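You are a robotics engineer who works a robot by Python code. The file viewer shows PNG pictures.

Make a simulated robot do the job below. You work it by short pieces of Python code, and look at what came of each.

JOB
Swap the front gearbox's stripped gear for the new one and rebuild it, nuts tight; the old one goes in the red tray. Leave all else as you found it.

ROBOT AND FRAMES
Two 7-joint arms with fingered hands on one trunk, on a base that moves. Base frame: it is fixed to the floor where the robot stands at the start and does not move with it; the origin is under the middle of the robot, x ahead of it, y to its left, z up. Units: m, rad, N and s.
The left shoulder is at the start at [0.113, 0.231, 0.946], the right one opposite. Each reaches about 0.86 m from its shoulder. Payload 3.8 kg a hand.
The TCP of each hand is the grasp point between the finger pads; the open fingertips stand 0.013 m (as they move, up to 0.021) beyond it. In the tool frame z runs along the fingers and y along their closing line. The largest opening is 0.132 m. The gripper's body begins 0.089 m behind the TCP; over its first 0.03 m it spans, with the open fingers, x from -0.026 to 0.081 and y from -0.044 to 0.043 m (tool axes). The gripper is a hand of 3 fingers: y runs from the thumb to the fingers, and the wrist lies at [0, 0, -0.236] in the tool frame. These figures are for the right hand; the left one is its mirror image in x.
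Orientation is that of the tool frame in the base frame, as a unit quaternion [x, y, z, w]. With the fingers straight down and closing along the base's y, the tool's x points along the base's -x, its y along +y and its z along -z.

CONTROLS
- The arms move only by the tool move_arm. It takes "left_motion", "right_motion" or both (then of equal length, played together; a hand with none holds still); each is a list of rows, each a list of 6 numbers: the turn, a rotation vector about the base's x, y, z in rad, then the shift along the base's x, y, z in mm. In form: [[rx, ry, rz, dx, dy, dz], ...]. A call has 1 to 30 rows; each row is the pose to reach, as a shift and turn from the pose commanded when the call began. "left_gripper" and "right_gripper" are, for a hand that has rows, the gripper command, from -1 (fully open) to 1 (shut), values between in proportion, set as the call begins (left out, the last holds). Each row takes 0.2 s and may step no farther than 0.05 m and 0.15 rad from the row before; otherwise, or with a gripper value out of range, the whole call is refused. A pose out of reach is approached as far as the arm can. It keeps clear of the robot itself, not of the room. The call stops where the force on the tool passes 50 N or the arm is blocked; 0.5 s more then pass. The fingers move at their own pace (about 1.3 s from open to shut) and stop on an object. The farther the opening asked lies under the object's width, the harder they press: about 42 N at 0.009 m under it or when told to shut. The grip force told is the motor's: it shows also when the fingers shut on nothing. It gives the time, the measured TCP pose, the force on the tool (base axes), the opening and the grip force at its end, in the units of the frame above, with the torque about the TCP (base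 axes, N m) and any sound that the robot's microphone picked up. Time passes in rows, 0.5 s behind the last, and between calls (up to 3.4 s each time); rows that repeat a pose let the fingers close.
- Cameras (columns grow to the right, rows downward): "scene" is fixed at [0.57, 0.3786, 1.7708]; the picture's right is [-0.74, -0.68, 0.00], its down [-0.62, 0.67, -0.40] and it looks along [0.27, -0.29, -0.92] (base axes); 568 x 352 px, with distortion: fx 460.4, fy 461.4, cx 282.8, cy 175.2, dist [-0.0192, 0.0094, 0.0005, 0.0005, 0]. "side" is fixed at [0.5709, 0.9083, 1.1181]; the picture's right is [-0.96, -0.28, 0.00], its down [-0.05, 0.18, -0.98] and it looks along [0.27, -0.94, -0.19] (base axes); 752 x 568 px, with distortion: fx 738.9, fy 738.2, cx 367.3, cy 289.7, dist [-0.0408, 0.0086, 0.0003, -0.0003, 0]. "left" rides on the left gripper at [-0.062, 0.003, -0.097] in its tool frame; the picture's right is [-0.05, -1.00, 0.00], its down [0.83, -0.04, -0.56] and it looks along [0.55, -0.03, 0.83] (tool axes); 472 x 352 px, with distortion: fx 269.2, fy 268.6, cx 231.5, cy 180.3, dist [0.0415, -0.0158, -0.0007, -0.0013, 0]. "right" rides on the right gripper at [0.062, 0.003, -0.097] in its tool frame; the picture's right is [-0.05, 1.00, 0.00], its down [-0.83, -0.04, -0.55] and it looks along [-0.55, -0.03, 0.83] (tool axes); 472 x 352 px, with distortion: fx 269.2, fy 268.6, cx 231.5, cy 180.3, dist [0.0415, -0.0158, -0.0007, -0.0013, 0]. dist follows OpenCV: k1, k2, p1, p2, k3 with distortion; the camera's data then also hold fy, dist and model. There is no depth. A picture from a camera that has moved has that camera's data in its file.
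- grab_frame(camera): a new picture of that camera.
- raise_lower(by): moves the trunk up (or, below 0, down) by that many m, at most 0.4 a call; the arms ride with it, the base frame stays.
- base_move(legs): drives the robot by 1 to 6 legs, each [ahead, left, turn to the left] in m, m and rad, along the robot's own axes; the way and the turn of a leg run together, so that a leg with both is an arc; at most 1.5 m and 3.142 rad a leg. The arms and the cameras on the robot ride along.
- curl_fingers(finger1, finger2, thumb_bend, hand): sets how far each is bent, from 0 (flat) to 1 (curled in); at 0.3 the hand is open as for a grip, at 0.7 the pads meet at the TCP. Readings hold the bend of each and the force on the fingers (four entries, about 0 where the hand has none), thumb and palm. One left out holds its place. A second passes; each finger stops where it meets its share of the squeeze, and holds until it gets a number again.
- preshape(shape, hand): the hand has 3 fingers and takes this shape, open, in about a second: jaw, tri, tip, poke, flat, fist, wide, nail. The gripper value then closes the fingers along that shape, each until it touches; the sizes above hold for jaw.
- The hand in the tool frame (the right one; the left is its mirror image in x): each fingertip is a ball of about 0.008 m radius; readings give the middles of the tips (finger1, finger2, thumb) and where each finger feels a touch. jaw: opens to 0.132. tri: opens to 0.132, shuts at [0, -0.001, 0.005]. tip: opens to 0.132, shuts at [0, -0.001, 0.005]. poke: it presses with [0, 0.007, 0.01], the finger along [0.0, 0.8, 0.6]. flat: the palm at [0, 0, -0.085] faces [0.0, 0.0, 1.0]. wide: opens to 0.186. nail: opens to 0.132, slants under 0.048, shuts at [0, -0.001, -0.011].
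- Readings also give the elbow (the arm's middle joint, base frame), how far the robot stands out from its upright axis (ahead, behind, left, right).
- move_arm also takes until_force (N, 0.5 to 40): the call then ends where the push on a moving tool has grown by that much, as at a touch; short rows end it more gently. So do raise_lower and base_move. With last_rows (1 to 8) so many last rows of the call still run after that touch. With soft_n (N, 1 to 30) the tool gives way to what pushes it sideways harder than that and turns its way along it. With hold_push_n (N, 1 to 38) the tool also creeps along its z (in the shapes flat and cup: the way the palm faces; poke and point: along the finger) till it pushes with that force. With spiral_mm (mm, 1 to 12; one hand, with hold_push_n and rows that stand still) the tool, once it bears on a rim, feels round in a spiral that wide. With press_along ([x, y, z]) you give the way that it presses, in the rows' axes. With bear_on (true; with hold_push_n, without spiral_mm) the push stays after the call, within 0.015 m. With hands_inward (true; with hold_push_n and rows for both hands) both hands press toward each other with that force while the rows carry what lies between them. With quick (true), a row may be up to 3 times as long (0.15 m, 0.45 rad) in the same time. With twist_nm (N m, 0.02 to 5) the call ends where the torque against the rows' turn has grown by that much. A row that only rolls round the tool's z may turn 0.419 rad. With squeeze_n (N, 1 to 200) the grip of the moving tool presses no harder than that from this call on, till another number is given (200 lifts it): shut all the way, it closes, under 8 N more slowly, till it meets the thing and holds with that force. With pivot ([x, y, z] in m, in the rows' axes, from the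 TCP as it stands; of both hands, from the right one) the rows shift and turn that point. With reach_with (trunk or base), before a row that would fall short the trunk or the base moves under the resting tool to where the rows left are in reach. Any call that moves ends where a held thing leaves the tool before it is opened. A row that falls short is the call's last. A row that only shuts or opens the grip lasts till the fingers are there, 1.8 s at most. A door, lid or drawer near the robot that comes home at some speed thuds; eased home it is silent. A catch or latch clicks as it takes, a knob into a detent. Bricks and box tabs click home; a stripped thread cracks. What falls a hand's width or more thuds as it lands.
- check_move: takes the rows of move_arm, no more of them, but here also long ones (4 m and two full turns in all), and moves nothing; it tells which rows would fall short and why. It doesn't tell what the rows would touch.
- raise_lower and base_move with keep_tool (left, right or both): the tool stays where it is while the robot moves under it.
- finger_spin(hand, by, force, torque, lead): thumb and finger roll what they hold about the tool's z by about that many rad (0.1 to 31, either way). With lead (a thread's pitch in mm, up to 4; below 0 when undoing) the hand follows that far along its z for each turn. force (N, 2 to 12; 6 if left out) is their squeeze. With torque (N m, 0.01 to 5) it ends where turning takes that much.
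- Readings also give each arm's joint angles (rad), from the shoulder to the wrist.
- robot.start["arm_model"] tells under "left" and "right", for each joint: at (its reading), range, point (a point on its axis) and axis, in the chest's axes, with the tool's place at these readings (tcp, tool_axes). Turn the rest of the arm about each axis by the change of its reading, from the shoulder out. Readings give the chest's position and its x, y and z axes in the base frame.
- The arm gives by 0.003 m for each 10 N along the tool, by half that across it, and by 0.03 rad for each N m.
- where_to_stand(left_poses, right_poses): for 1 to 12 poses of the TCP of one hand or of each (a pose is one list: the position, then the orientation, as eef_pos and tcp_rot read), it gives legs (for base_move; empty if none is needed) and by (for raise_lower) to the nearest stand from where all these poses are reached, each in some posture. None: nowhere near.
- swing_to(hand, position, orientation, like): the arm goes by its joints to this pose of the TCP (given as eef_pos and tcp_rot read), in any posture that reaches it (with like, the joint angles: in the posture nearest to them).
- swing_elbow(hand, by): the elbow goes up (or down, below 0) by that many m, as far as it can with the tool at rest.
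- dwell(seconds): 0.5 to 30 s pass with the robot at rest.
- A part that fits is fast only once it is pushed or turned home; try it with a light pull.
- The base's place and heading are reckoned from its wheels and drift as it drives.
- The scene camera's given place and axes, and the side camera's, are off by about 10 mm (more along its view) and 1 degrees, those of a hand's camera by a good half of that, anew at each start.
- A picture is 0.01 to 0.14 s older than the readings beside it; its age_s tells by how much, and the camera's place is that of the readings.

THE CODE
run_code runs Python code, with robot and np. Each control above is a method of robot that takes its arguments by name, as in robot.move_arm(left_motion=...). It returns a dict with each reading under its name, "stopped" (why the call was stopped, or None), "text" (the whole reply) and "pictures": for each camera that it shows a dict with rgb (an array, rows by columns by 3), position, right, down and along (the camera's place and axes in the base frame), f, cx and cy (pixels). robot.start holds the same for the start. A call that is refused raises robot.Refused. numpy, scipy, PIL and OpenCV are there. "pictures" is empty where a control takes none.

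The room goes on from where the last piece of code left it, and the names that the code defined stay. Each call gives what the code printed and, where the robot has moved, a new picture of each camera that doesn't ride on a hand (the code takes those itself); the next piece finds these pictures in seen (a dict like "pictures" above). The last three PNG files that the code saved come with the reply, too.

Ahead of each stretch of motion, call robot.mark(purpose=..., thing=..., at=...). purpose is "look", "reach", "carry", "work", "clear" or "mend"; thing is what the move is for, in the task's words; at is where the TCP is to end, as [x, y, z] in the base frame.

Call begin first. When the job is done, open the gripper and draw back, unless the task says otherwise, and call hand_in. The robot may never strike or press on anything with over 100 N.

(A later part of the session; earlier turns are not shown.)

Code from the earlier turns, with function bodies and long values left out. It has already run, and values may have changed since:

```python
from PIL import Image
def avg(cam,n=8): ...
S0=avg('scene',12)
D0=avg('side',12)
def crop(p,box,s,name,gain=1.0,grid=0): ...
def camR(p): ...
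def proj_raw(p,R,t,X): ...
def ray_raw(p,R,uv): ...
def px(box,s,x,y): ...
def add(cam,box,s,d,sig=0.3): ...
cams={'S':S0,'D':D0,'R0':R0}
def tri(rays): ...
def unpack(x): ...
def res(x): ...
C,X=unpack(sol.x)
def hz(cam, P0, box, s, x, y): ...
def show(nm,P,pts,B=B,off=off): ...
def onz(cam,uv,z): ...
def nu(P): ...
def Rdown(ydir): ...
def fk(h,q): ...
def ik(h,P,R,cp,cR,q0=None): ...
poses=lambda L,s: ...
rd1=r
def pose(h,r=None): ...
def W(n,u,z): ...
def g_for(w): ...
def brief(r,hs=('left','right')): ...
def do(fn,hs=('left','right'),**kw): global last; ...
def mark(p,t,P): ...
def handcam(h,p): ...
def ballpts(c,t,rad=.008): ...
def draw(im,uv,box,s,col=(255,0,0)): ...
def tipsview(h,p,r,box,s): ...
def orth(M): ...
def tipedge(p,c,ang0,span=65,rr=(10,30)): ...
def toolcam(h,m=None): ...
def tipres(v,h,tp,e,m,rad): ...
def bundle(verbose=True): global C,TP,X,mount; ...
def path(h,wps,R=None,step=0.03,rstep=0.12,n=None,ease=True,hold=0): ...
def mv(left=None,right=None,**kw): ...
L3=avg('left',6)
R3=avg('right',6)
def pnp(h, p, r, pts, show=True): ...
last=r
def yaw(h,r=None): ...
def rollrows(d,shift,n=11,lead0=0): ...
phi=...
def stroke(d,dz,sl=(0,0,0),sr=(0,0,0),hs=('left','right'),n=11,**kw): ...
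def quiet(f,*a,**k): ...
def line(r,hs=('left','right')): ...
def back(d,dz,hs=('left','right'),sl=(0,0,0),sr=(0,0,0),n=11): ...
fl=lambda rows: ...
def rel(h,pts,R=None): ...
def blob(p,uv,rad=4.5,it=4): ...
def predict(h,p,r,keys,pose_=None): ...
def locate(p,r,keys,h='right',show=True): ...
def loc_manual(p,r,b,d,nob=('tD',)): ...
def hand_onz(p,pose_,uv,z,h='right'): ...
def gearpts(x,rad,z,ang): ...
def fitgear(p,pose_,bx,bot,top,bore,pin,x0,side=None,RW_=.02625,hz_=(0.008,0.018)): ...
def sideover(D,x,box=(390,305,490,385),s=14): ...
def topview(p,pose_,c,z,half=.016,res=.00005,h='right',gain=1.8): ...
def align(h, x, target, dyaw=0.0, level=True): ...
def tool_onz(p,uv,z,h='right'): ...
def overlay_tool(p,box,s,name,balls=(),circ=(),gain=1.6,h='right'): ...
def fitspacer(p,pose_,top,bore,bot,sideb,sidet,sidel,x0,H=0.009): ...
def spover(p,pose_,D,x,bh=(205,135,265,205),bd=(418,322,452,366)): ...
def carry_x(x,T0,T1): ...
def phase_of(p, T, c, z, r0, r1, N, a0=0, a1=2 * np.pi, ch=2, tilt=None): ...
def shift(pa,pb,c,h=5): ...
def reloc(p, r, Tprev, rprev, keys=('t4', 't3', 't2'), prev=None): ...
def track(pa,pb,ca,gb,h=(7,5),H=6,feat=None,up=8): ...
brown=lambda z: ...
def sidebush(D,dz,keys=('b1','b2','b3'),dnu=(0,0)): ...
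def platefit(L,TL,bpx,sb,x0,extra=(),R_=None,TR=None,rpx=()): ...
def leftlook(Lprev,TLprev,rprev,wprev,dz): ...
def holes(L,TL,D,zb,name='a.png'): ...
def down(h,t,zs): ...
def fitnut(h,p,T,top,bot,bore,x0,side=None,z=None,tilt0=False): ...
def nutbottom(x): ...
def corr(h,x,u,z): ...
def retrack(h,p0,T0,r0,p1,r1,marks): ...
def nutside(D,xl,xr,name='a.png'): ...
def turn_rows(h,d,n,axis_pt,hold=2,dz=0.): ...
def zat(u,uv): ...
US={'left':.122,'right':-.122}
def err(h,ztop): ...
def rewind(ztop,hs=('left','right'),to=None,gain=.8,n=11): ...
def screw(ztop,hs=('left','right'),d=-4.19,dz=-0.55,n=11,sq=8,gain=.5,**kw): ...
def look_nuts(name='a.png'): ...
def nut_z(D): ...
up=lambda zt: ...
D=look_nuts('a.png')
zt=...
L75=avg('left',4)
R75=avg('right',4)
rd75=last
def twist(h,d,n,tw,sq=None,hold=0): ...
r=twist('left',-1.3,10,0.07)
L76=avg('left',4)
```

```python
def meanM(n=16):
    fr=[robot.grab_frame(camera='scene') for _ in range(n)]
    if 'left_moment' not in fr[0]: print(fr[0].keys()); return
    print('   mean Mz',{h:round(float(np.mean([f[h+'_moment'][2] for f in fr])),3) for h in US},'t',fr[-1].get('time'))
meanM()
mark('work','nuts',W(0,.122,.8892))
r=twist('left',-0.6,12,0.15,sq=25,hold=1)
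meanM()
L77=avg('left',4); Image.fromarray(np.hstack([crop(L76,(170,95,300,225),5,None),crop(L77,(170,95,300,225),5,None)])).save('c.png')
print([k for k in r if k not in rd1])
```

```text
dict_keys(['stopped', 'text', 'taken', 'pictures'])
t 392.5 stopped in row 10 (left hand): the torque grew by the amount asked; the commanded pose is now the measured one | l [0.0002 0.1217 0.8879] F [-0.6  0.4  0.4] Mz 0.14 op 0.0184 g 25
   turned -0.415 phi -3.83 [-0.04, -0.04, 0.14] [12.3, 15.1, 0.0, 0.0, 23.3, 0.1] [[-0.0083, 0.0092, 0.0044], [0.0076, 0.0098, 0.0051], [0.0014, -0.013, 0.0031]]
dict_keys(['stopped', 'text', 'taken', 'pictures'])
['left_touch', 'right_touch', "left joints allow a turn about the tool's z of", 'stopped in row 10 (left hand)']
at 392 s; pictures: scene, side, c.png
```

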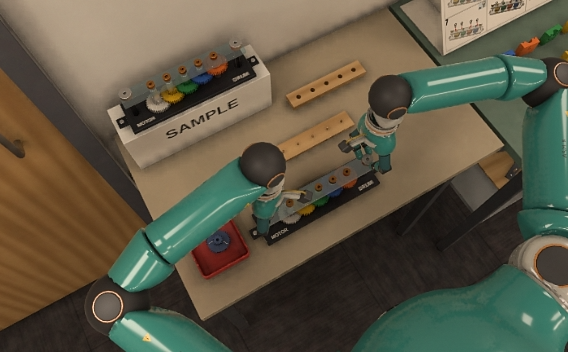

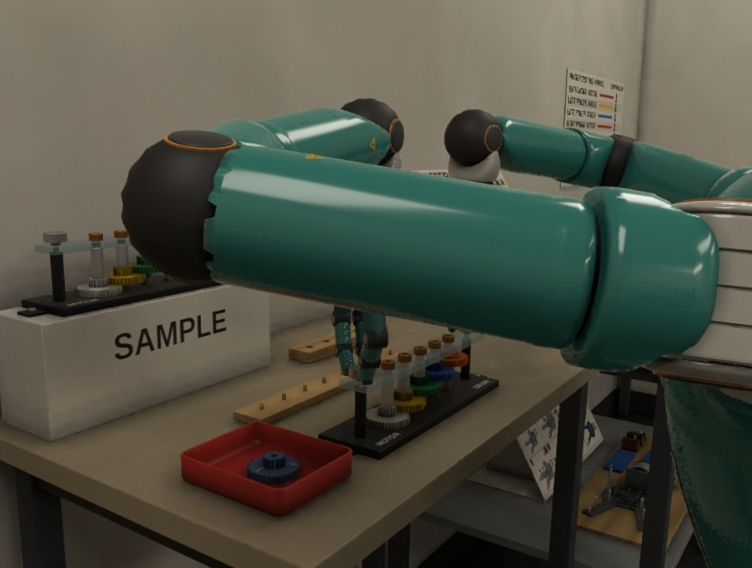

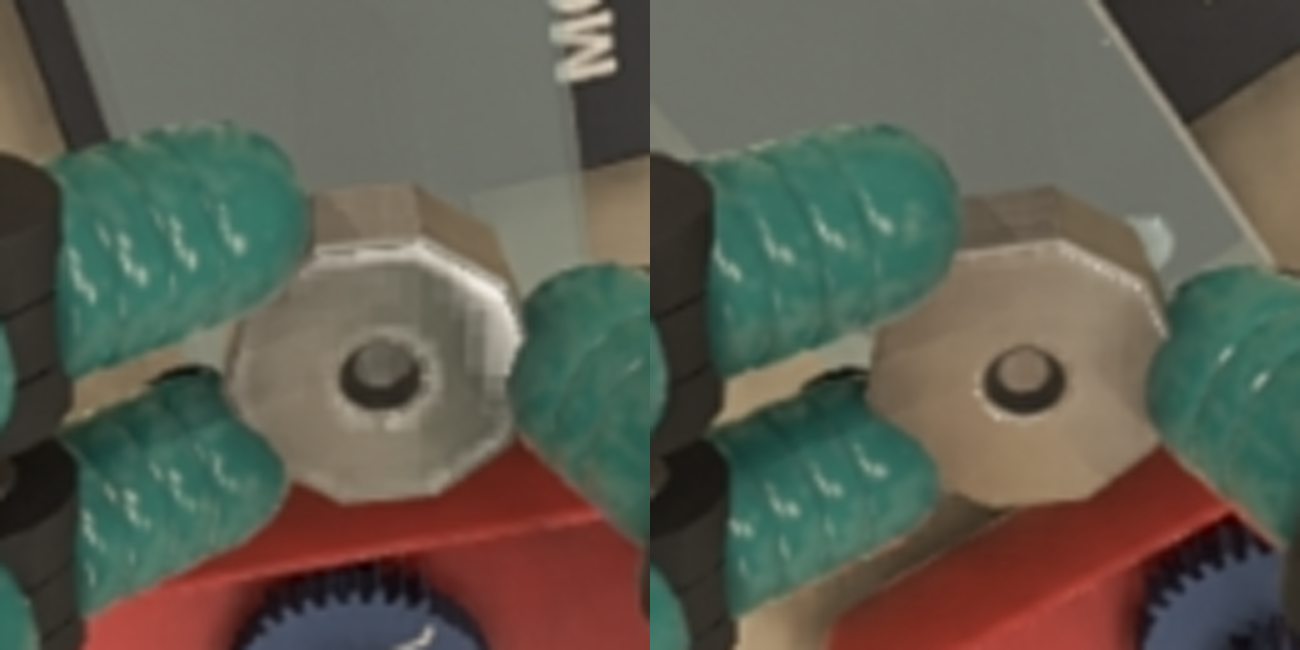

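```python
print(last['right_moment'],last['right_wrist_force'],last['left_moment'])
m0=max(0.,np.mean([last['right_moment'][2],rd75['right_moment'][2]]))
rd77=last; R77=avg('right',4)
mark('work','nuts',W(0,-.122,.8885))
r=twist('right',-0.6,12,round(float(0.16-m0),3),sq=25,hold=1)
R78=avg('right',8); L78=avg('left',8); rd78=last
Image.fromarray(np.hstack([crop(R77,(170,95,300,225),5,None),crop(R78,(170,95,300,225),5,None)])).save('c.png')
print(last['left_moment'],[k for k in r if k not in rd1])
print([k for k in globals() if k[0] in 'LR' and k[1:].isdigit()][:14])
Image.fromarray(np.hstack([crop(L3,(170,95,300,225),5,None),crop(R3,(170,95,300,225),5,None)])).save('a.png')
```

```text
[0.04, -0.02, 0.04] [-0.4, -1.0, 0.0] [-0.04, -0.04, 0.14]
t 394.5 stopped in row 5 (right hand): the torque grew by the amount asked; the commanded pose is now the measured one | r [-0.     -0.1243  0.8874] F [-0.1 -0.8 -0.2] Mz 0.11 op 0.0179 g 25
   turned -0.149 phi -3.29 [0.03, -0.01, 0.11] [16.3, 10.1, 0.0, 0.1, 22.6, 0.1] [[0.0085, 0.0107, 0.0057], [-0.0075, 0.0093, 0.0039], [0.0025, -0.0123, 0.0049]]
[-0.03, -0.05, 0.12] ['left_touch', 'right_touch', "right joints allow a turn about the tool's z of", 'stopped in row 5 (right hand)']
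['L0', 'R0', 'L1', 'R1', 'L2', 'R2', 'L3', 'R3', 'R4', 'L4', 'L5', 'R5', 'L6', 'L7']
at 394 s; pictures: scene, side, c.png, a.png
```

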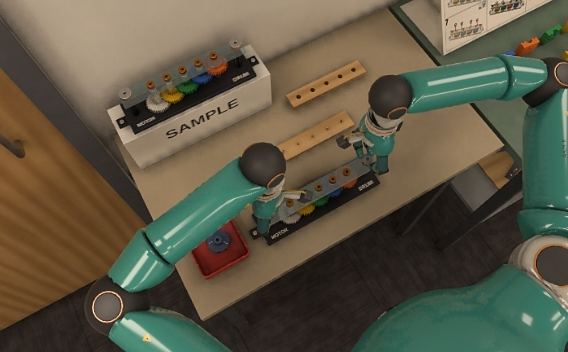

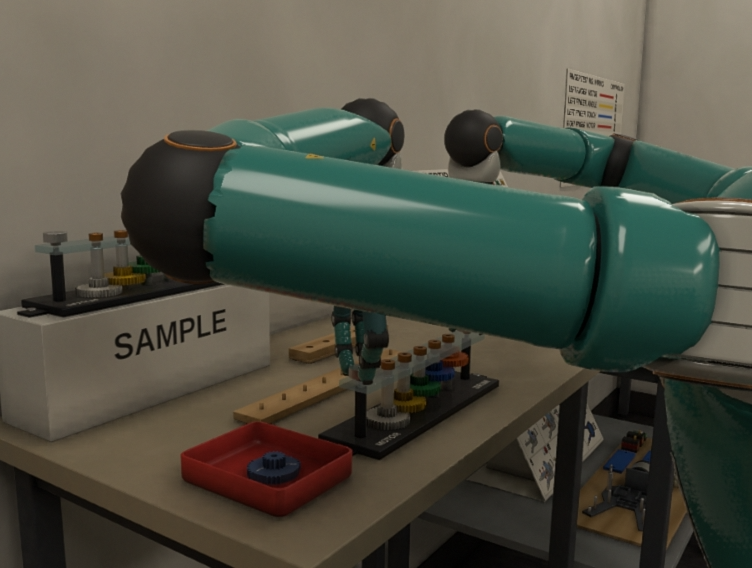

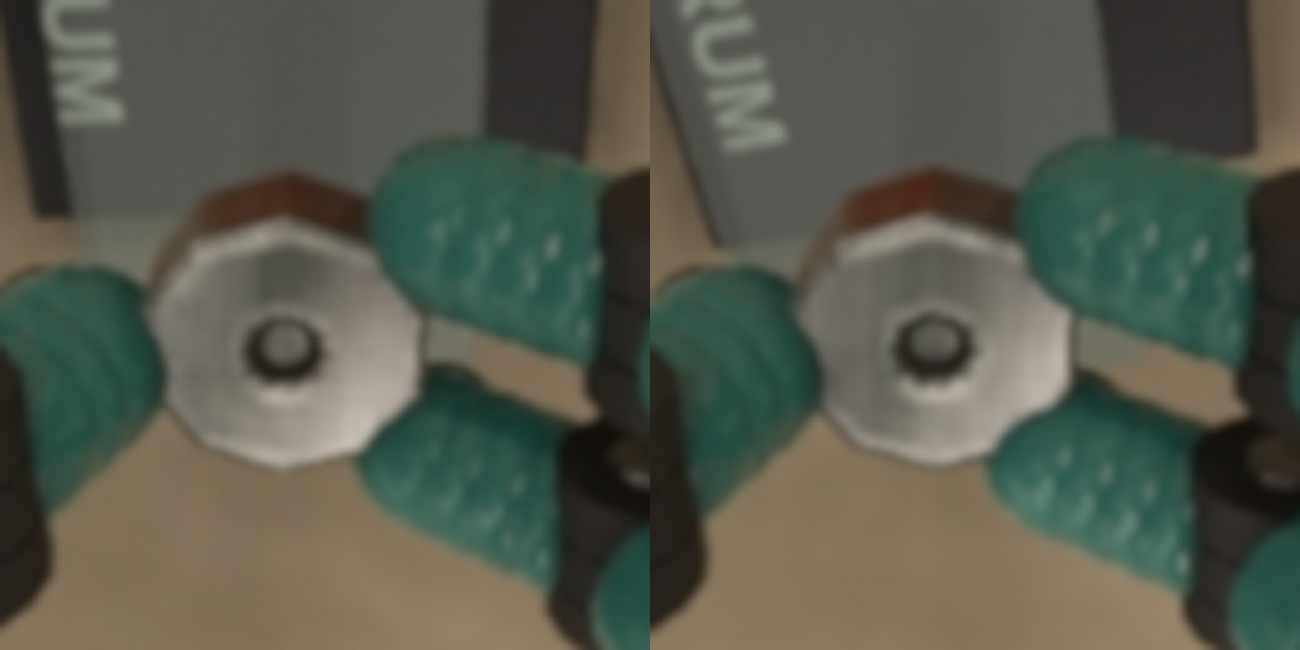

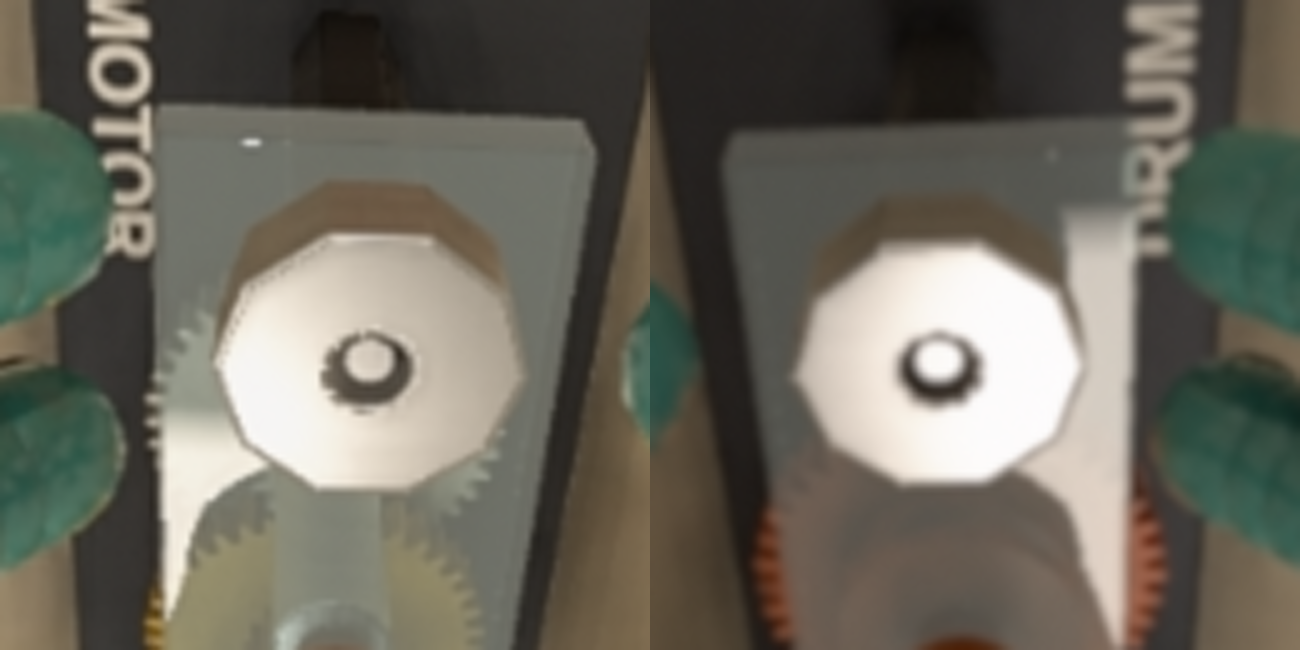

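```python
mark('work','nuts',W(0,-.122,.888))
y0=yaw('right')
rows=[[0,0,-0.035,0,0,0],[0,0,-0.07,0,0,0],[0,0,-0.10,0,0,0],[0,0,-0.10,0,0,0]]
r=quiet(mv,right=fl(rows),twist_nm=0.10); line(r); dy=(yaw('right')-y0+np.pi)%(2*np.pi)-np.pi; phi['right']+=dy
print(dy,r['right_moment'],r['left_moment'],[k for k in r if k not in rd1]); rd79=last
R79=avg('right',8)
Image.fromarray(np.hstack([crop(R78,(170,95,300,225),5,None),crop(R79,(170,95,300,225),5,None)])).save('c.png')
print(r['right_elbow'],r['left_elbow'],r["right joints allow a turn about the tool's z of"])
```

```text
t 395.8  | l [0.0001 0.1216 0.8879] F [0.2 0.9 0.7] Mz 0.15 op 0.0183 g 25 | r [ 0.0004 -0.1241  0.8877] F [-0.9 -3.1  0.2] Mz 0.17 op 0.0173 g 25
-0.10050230678405114 [0.03, -0.01, 0.17] [0.0, -0.01, 0.15] ['left_touch', 'right_touch', "right joints allow a turn about the tool's z of"]
[0.5343, -0.2731, 1.0886] [0.8123, 0.4824, 1.071] [1.396, -4.538]
at 396 s; pictures: scene, side, c.png
```

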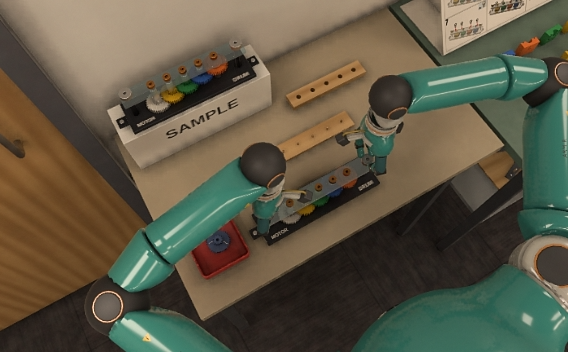

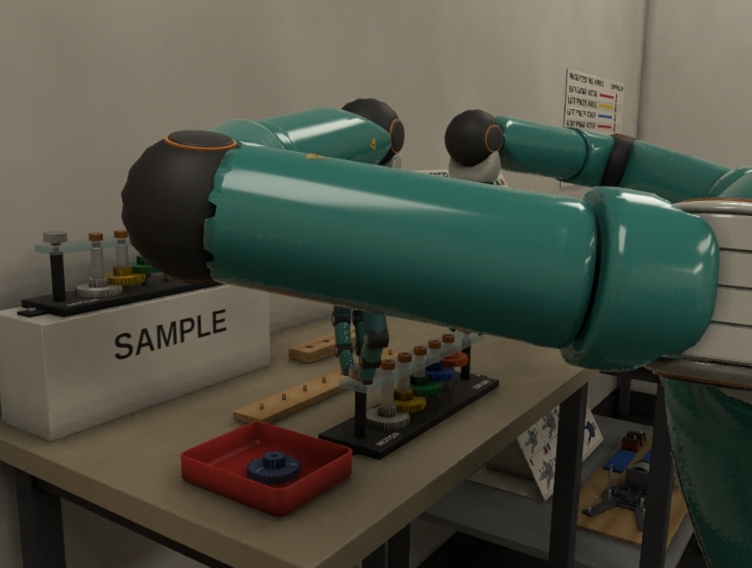

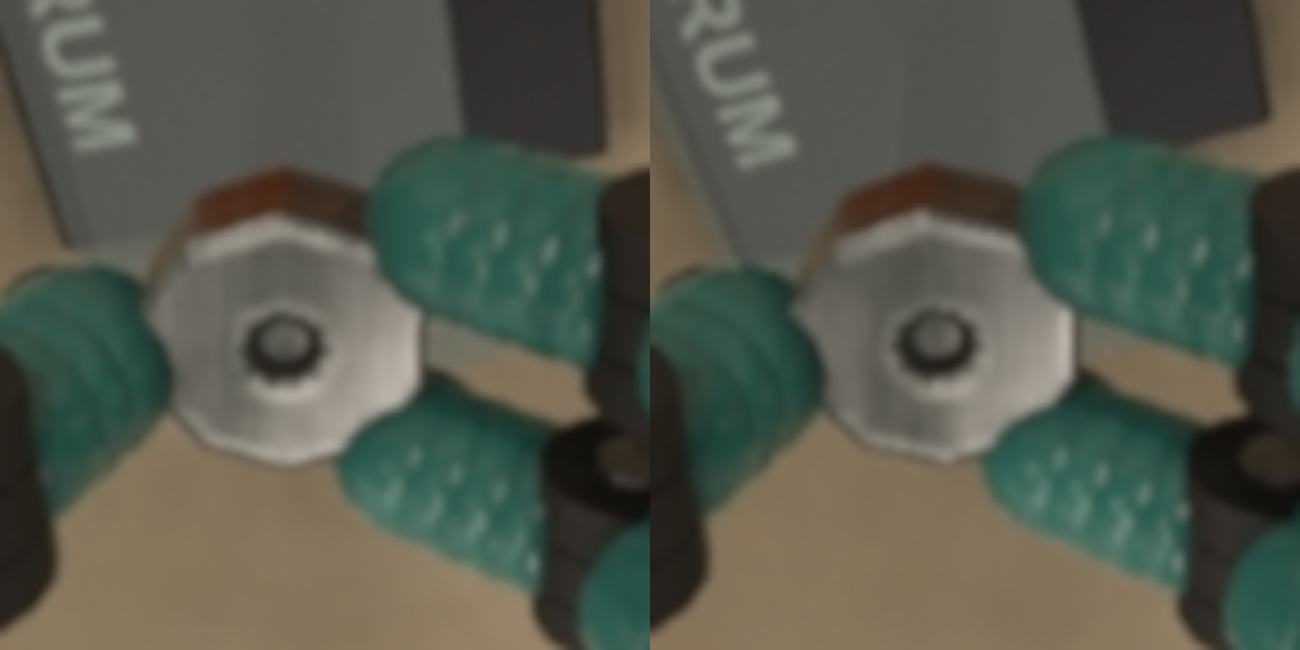

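```python
tl=W(-0.04,0.19,1.0); tr=W(-0.04,-0.17,1.0)
mark('clear','nuts',tl)
rows=fl([[0,0,0,0,0,z] for z in (0.5,2,12,28)])
r=quiet(mv,left=rows,right=rows,left_gripper=g_for(.036),right_gripper=g_for(.036)); line(r)
def away(h,t,n=12):
    P=pose(h)[0]; d=1000*(t-P); tt=np.arange(1,n+1)/n; e=0.6*tt+0.4*(3*tt**2-2*tt**3)
    return fl([[0,0,-phi[h]*a,d[0]*a,d[1]*a,d[2]*(1-(1-a)**1.6)] for a in e])
rl,rr=away('left',tl),away('right',tr)
print(robot.check_move(left_motion=rl,right_motion=rr)['text'][:120])
if not r['stopped']:
    try:
        r=mv(left=rl,right=rr,left_gripper=-1.0,right_gripper=-1.0)
    except robot.Refused as e: print('refused',e)
LF=avg('left',8); RF=avg('right',8); DF=avg('side',16); SF=avg('scene',12)
Image.fromarray(np.vstack([crop(D0,(170,300,520,520),4,None,gain=1.5),crop(DF,(170,300,520,520),4,None,gain=1.5)])).save('a.png')
Image.fromarray(np.vstack([crop(S0,(0,0,568,352),2.2,None,gain=1.2),crop(SF,(0,0,568,352),2.2,None,gain=1.2)])).save('b.png')
Image.fromarray(np.hstack([crop(LF,(100,0,372,352),3,None,gain=1.1),crop(RF,(100,0,372,352),3,None,gain=1.2)])).save('c.png')
```

```text
t 397.9  | l [-0.0016  0.123   0.9172] F [ 0.5  0.2 -0.4] Mz -0.01 op 0.0369 g 0 | r [ 0.0004 -0.124   0.9157] F [1.4 0.2 1. ] Mz 0.02 op 0.0360 g 0
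every row is in reach
left fingertips at the last pose, as now bent (base frame): [[0.756, 0.286, 0.993], [0.748, 0.263,
refused row 1 steps farther than a row can; nothing moved
at 398 s; pictures: scene, side, a.png, b.png, c.png
```

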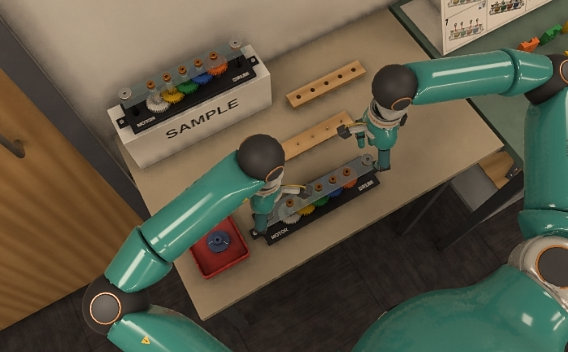

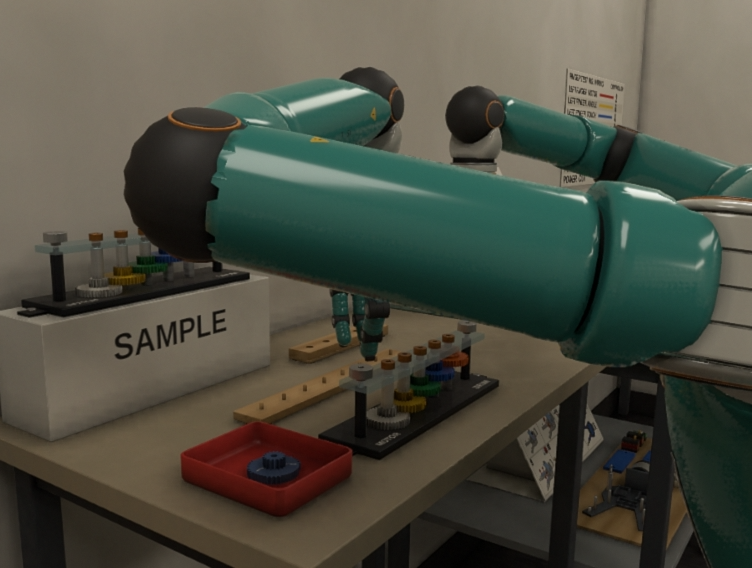

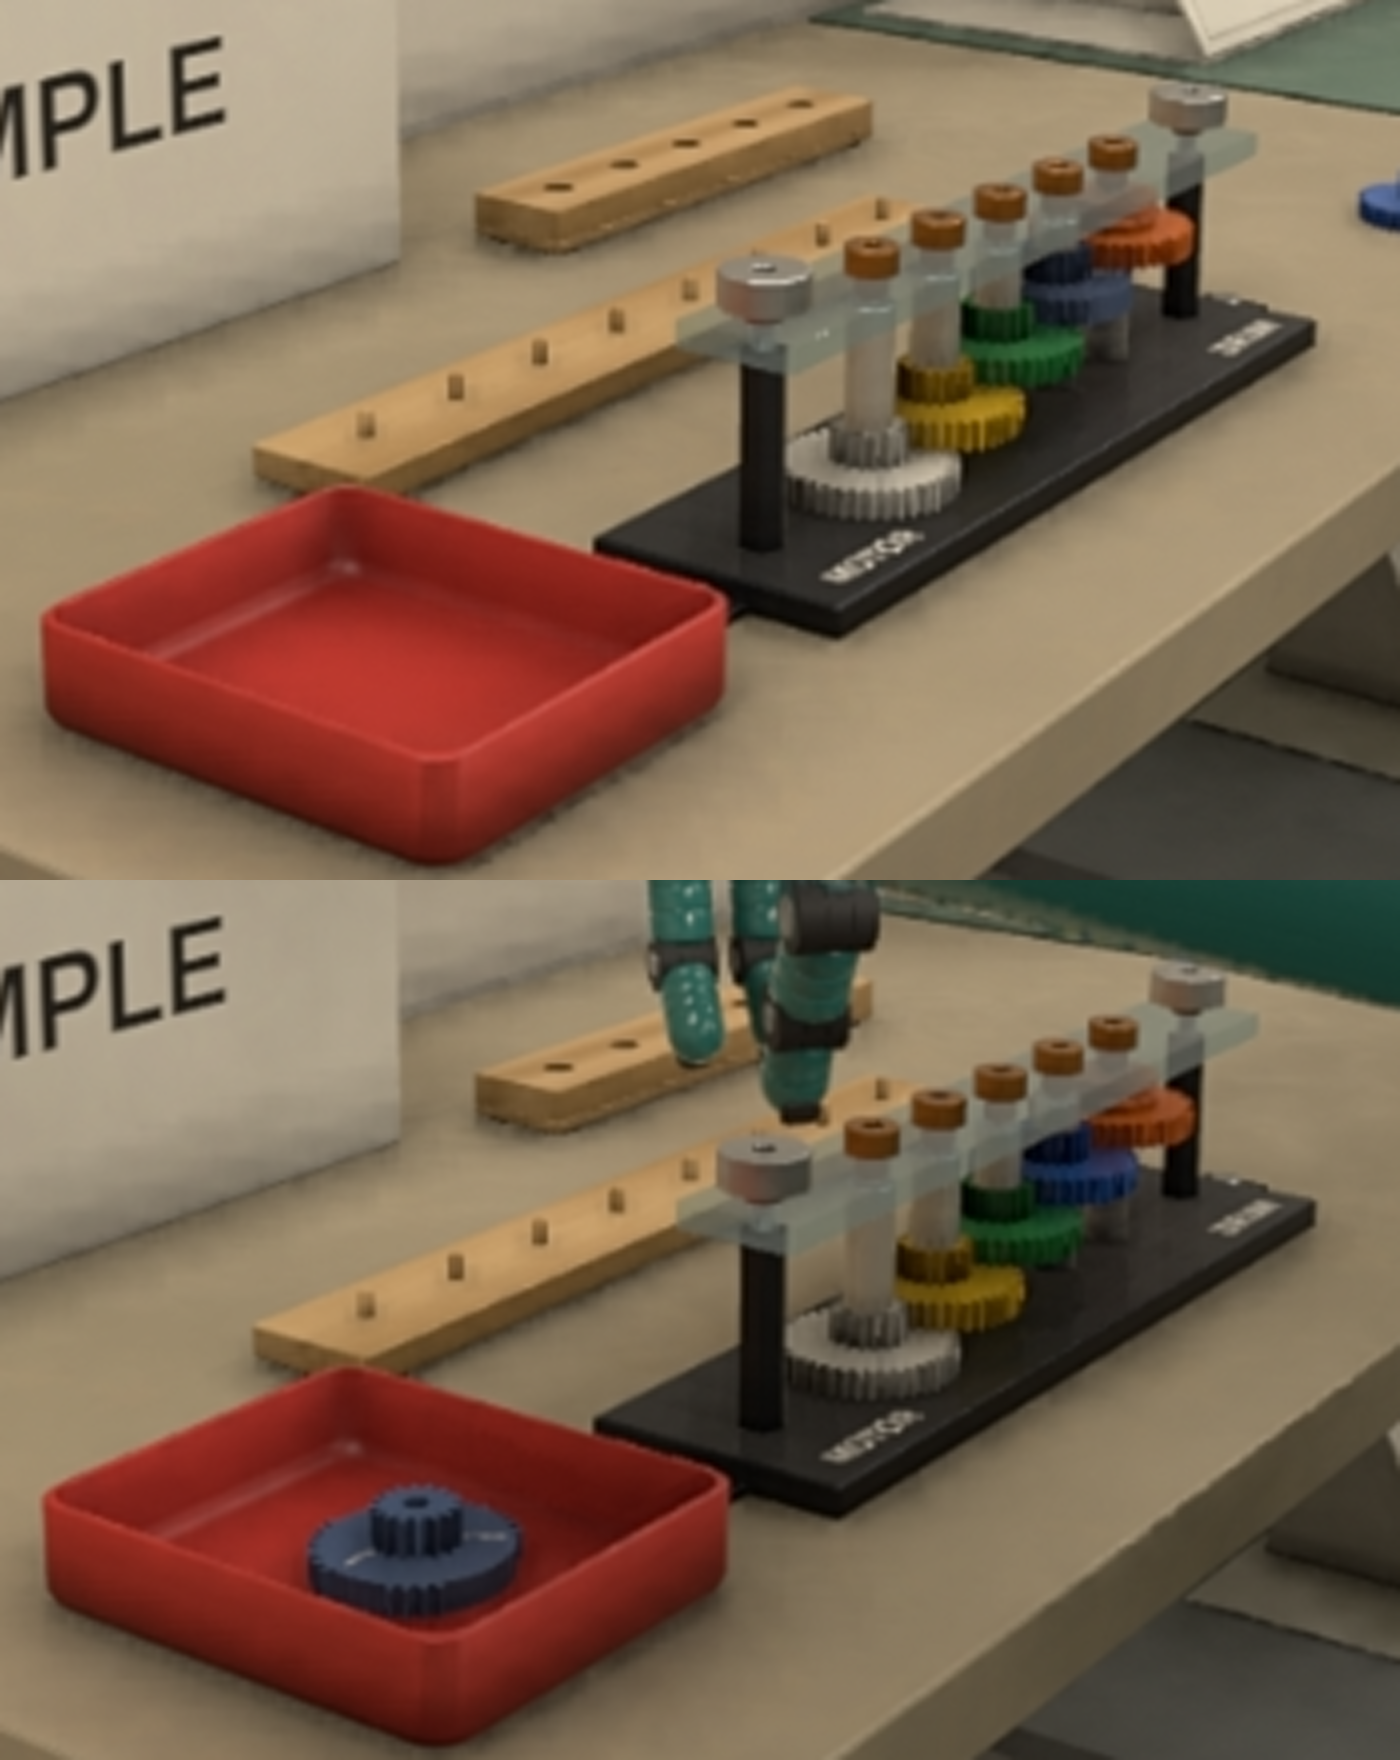

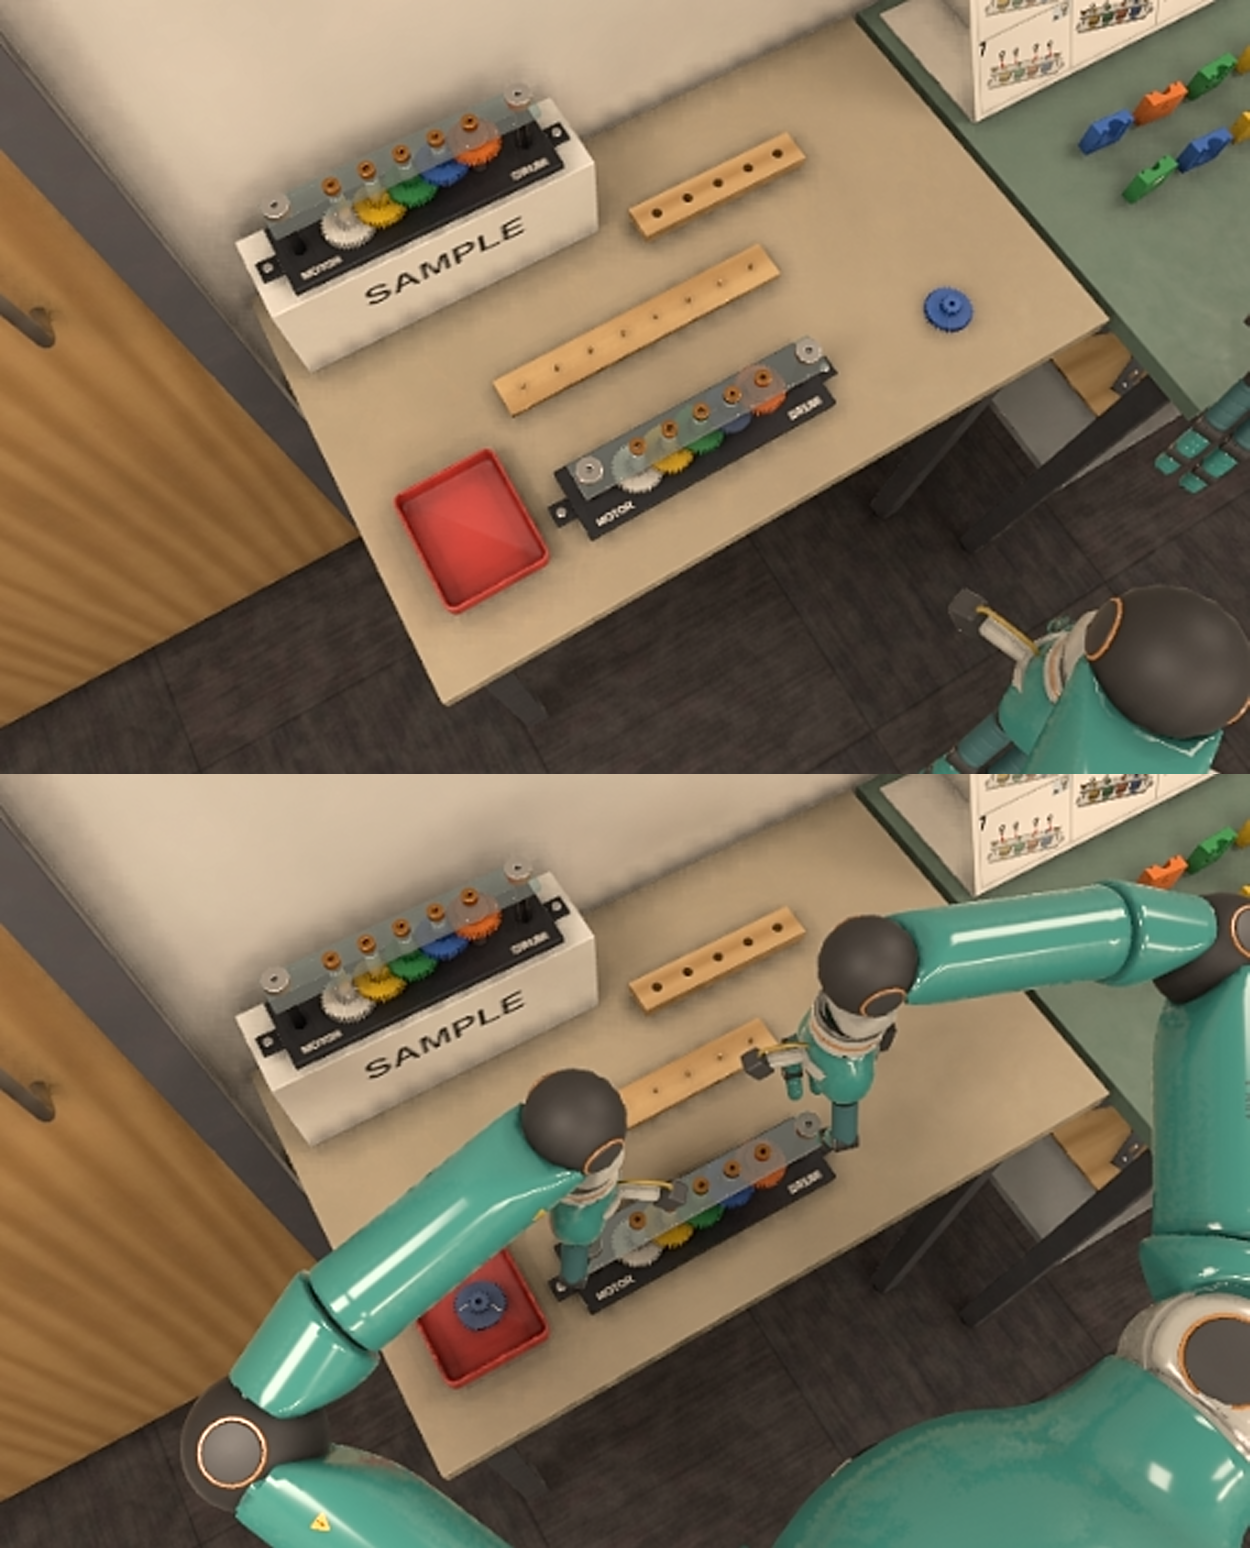

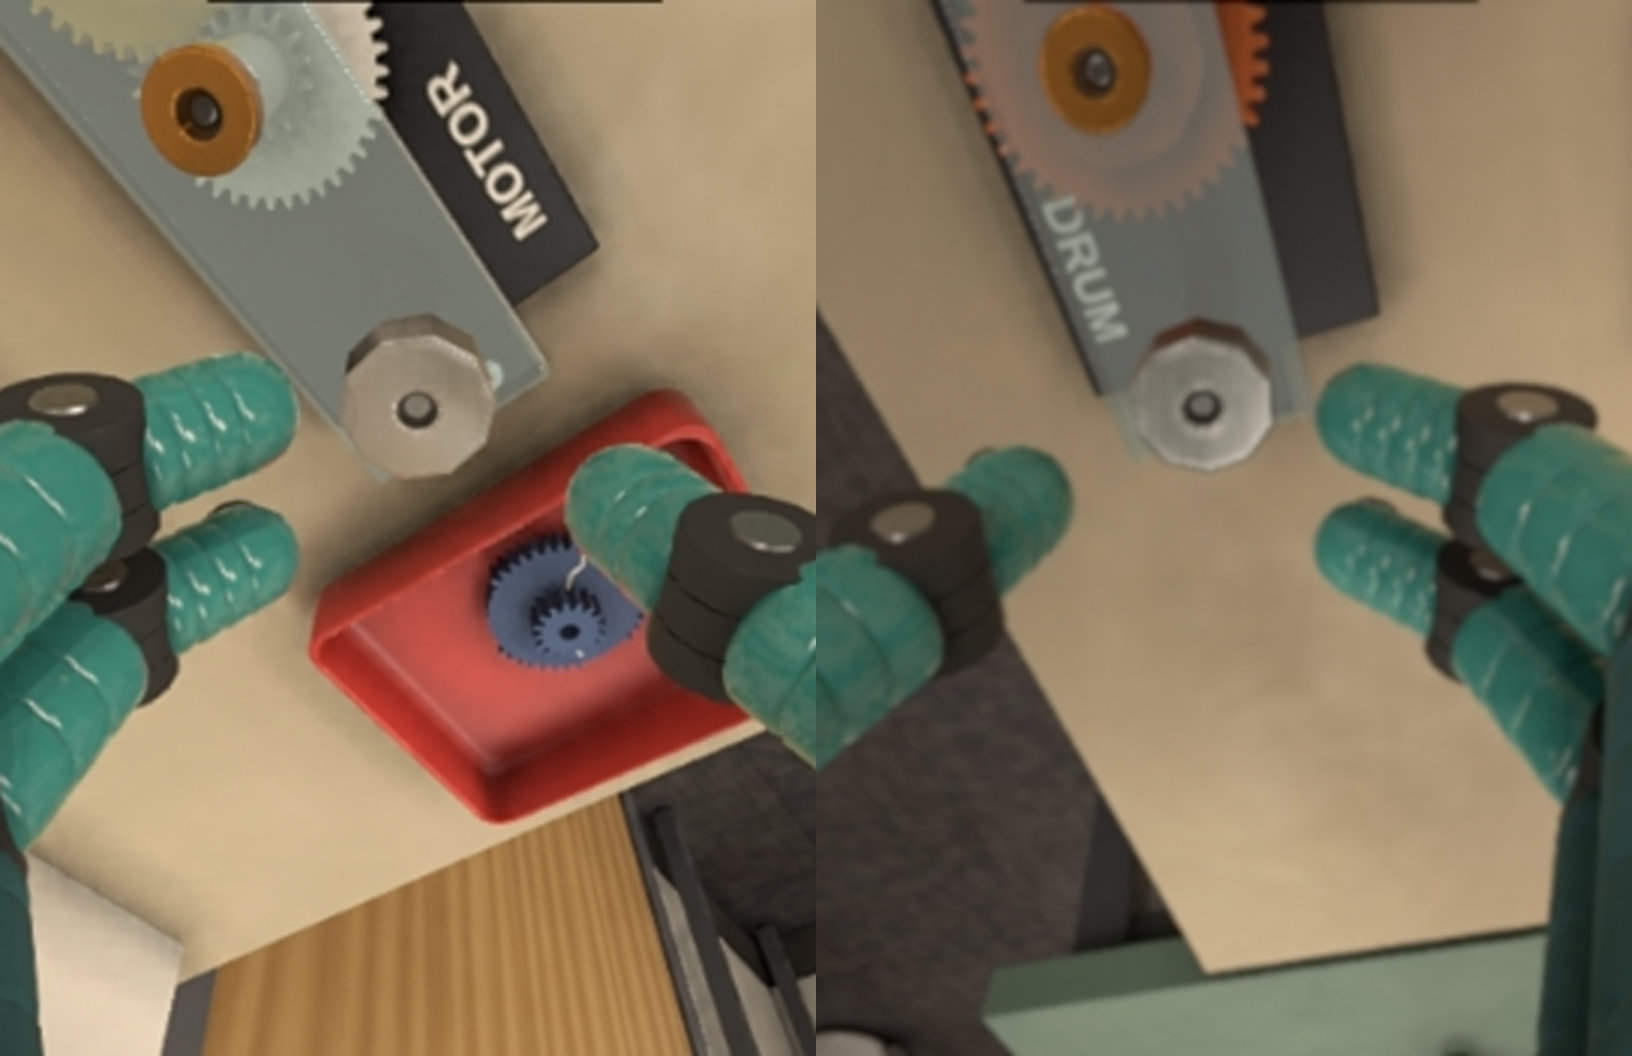

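```python
def away(h,t,turn,n=9):
    P=pose(h)[0]; d=1000*(t-P); tt=np.arange(1,n+1)/n; e=0.6*tt+0.4*(3*tt**2-2*tt**3)
    return fl([[0,0,turn*a,d[0]*a,d[1]*a,d[2]*(1-(1-a)**1.6)] for a in e])
tl=W(-0.04,0.18,1.02); tr=W(-0.04,-0.17,1.02)
rl,rr=away('left',tl,1.0),away('right',tr,1.0)
print(robot.check_move(left_motion=rl,right_motion=rr)['text'][:40])
mark('clear','front gearbox',tl)
r=mv(left=rl,right=rr,left_gripper=-1.0,right_gripper=-1.0)
DF=avg('side',16); SF=avg('scene',12)
Image.fromarray(np.hstack([crop(D0,(335,310,500,435),5,None,gain=1.5),crop(DF,(335,310,500,435),5,None,gain=1.5)])).save('a.png')
for k,hh in (('nM',(12,8)),('nD',(10,6)),('b1',(8,6)),('b2',(8,6)),('b3',(8,6)),('b4',(7,5)),('b5',(7,5))):
    a=proj_raw(cams['D'],*C['D'],(X[k]-[0,0,.004])[None])[0]; q,s_=track(D0,DF,a,a,h=hh,H=3); print(k,np.round(q-a,2),round(float(s_),2))
```

```text
every row is in reach
left fingertips at
t 400.2 stopped: None
  left nuz [-0.0388  0.1791  1.0186] rot [ 0.002  0.013 -2.824] F [ 0.  -0.7  0. ] M [ 0.04 -0.02  0.02] open 0.1316 grip 0.0 ff [0.0, 0.1, 0.0, 0.0, 0.0, 0.0] tips [[-0.0118, 0.0742, 0.005], [0.0119, 0.074, 0.0055], [0.0001, -0.0752, 0.003]]
  right nuz [-0.0405 -0.1703  1.0191] rot [-0.008 -0.02  -2.389] F [-0.2  0.  -0.3] M [-0.02 -0.01  0.04] open 0.1317 grip 0.1 ff [0.0, 0.0, 0.0, 0.1, 0.0, 0.0] tips [[0.0115, 0.0739, 0.0046], [-0.0116, 0.0755, 0.0055], [-0.0004, -0.0758, 0.0048]]
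  extra {"left joints allow a turn about the tool's z of": [1.571, -4.712], "right joints allow a turn about the tool's z of": [2.618, -3.491]}
  est left [-0.0382  0.1787  1.0187]
  est right [-0.0404 -0.1703  1.0197]
nM [ 0.   -0.38] 0.92
nD [-0.12 -0.12] 0.96
b1 [0. 0.] 0.99
b2 [ 0.25 -0.12] 0.99
b3 [0.12 0.  ] 0.99
b4 [ 0.12 -0.12] 0.99
b5 [0.12 0.  ] 0.99
at 400 s; pictures: scene, side, a.png
```

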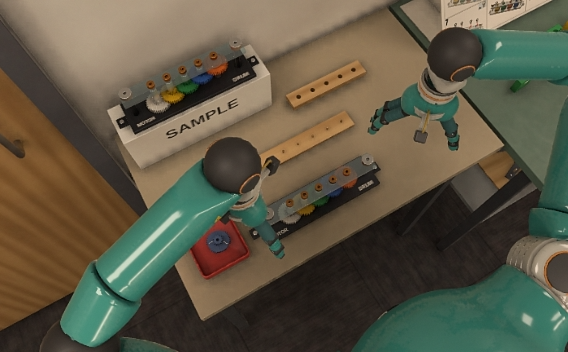

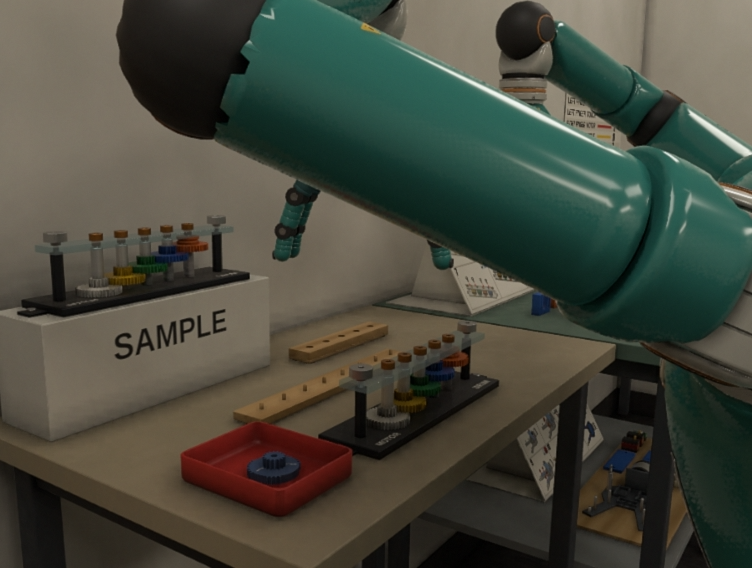

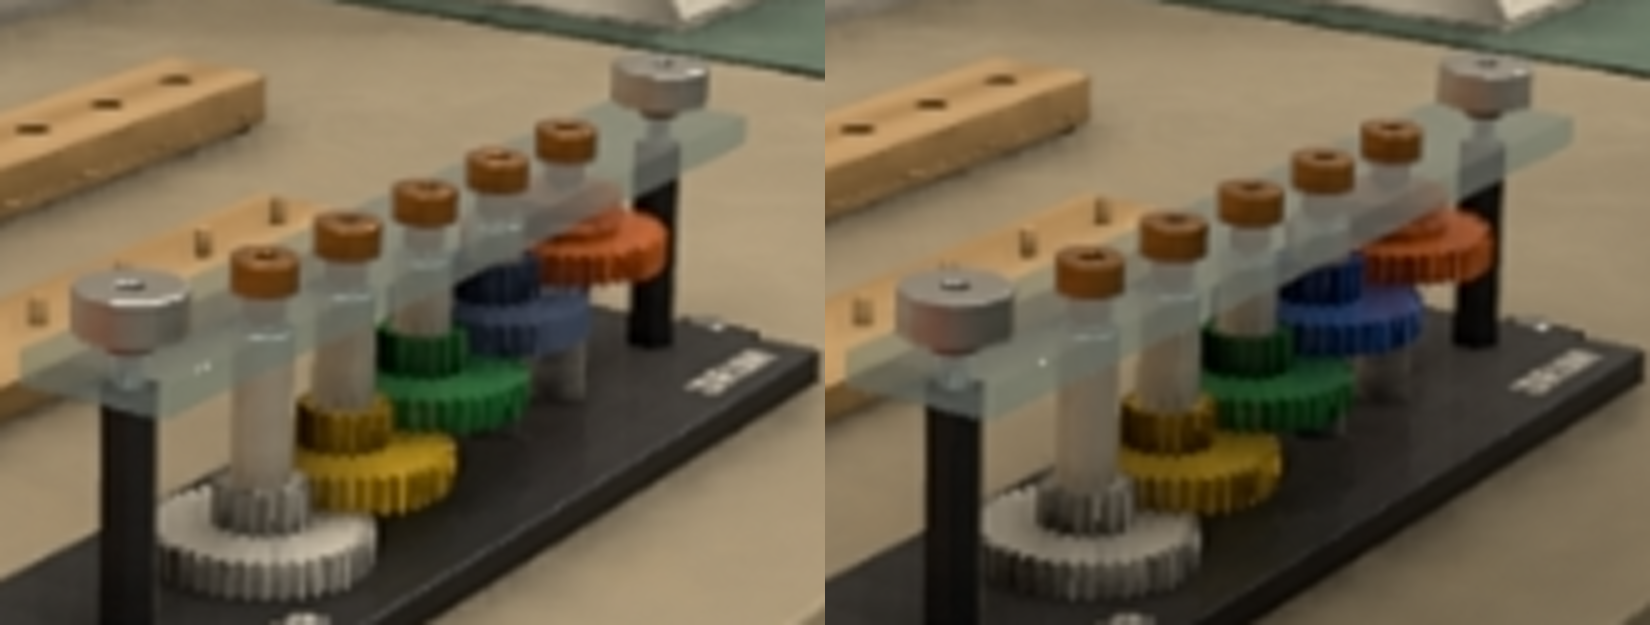

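```python
for nm,c,hh in (('M lower edge',(360.4,377.5),(13,4)),('D lower edge',(466.6,331),(11,3))):
    q,s_=track(D0,DF,c,c,h=hh,H=3); print(nm,np.round(q-np.array(c),2),round(float(s_),2))
row=lambda D:np.hstack([crop(D,(342,356,380,388),16,None,gain=1.6,grid=5),crop(D,(448,312,486,344),16,None,gain=1.6,grid=5)])
Image.fromarray(np.vstack([row(D0),row(DF)])).save('a.png')
```

```text
M lower edge [ 0.   -0.12] 0.95
D lower edge [0. 0.] 0.99
at 400 s; pictures: a.png
```

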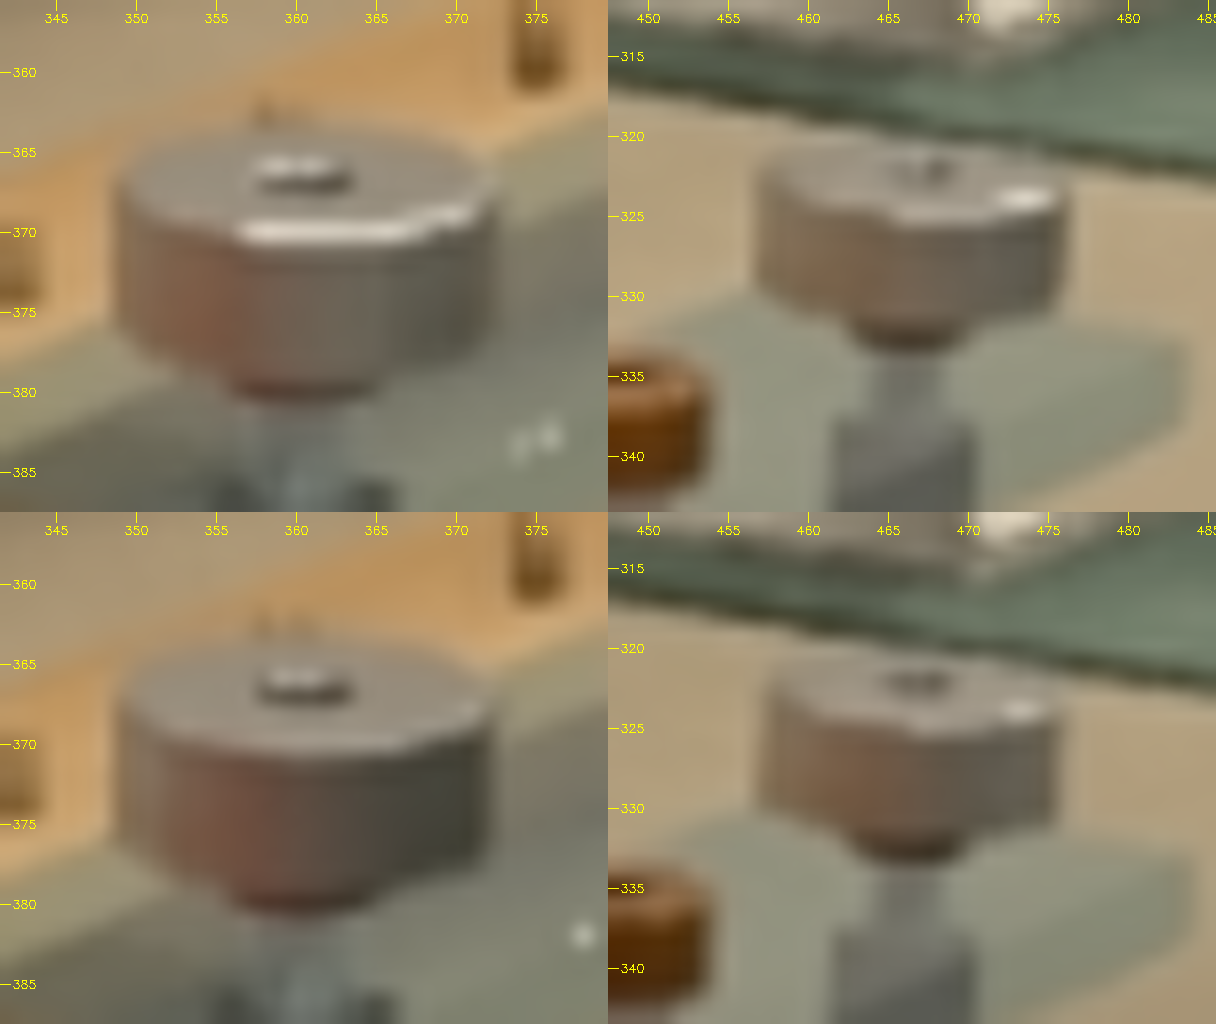

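Request:
hand_in()

```text
Handed in.
```

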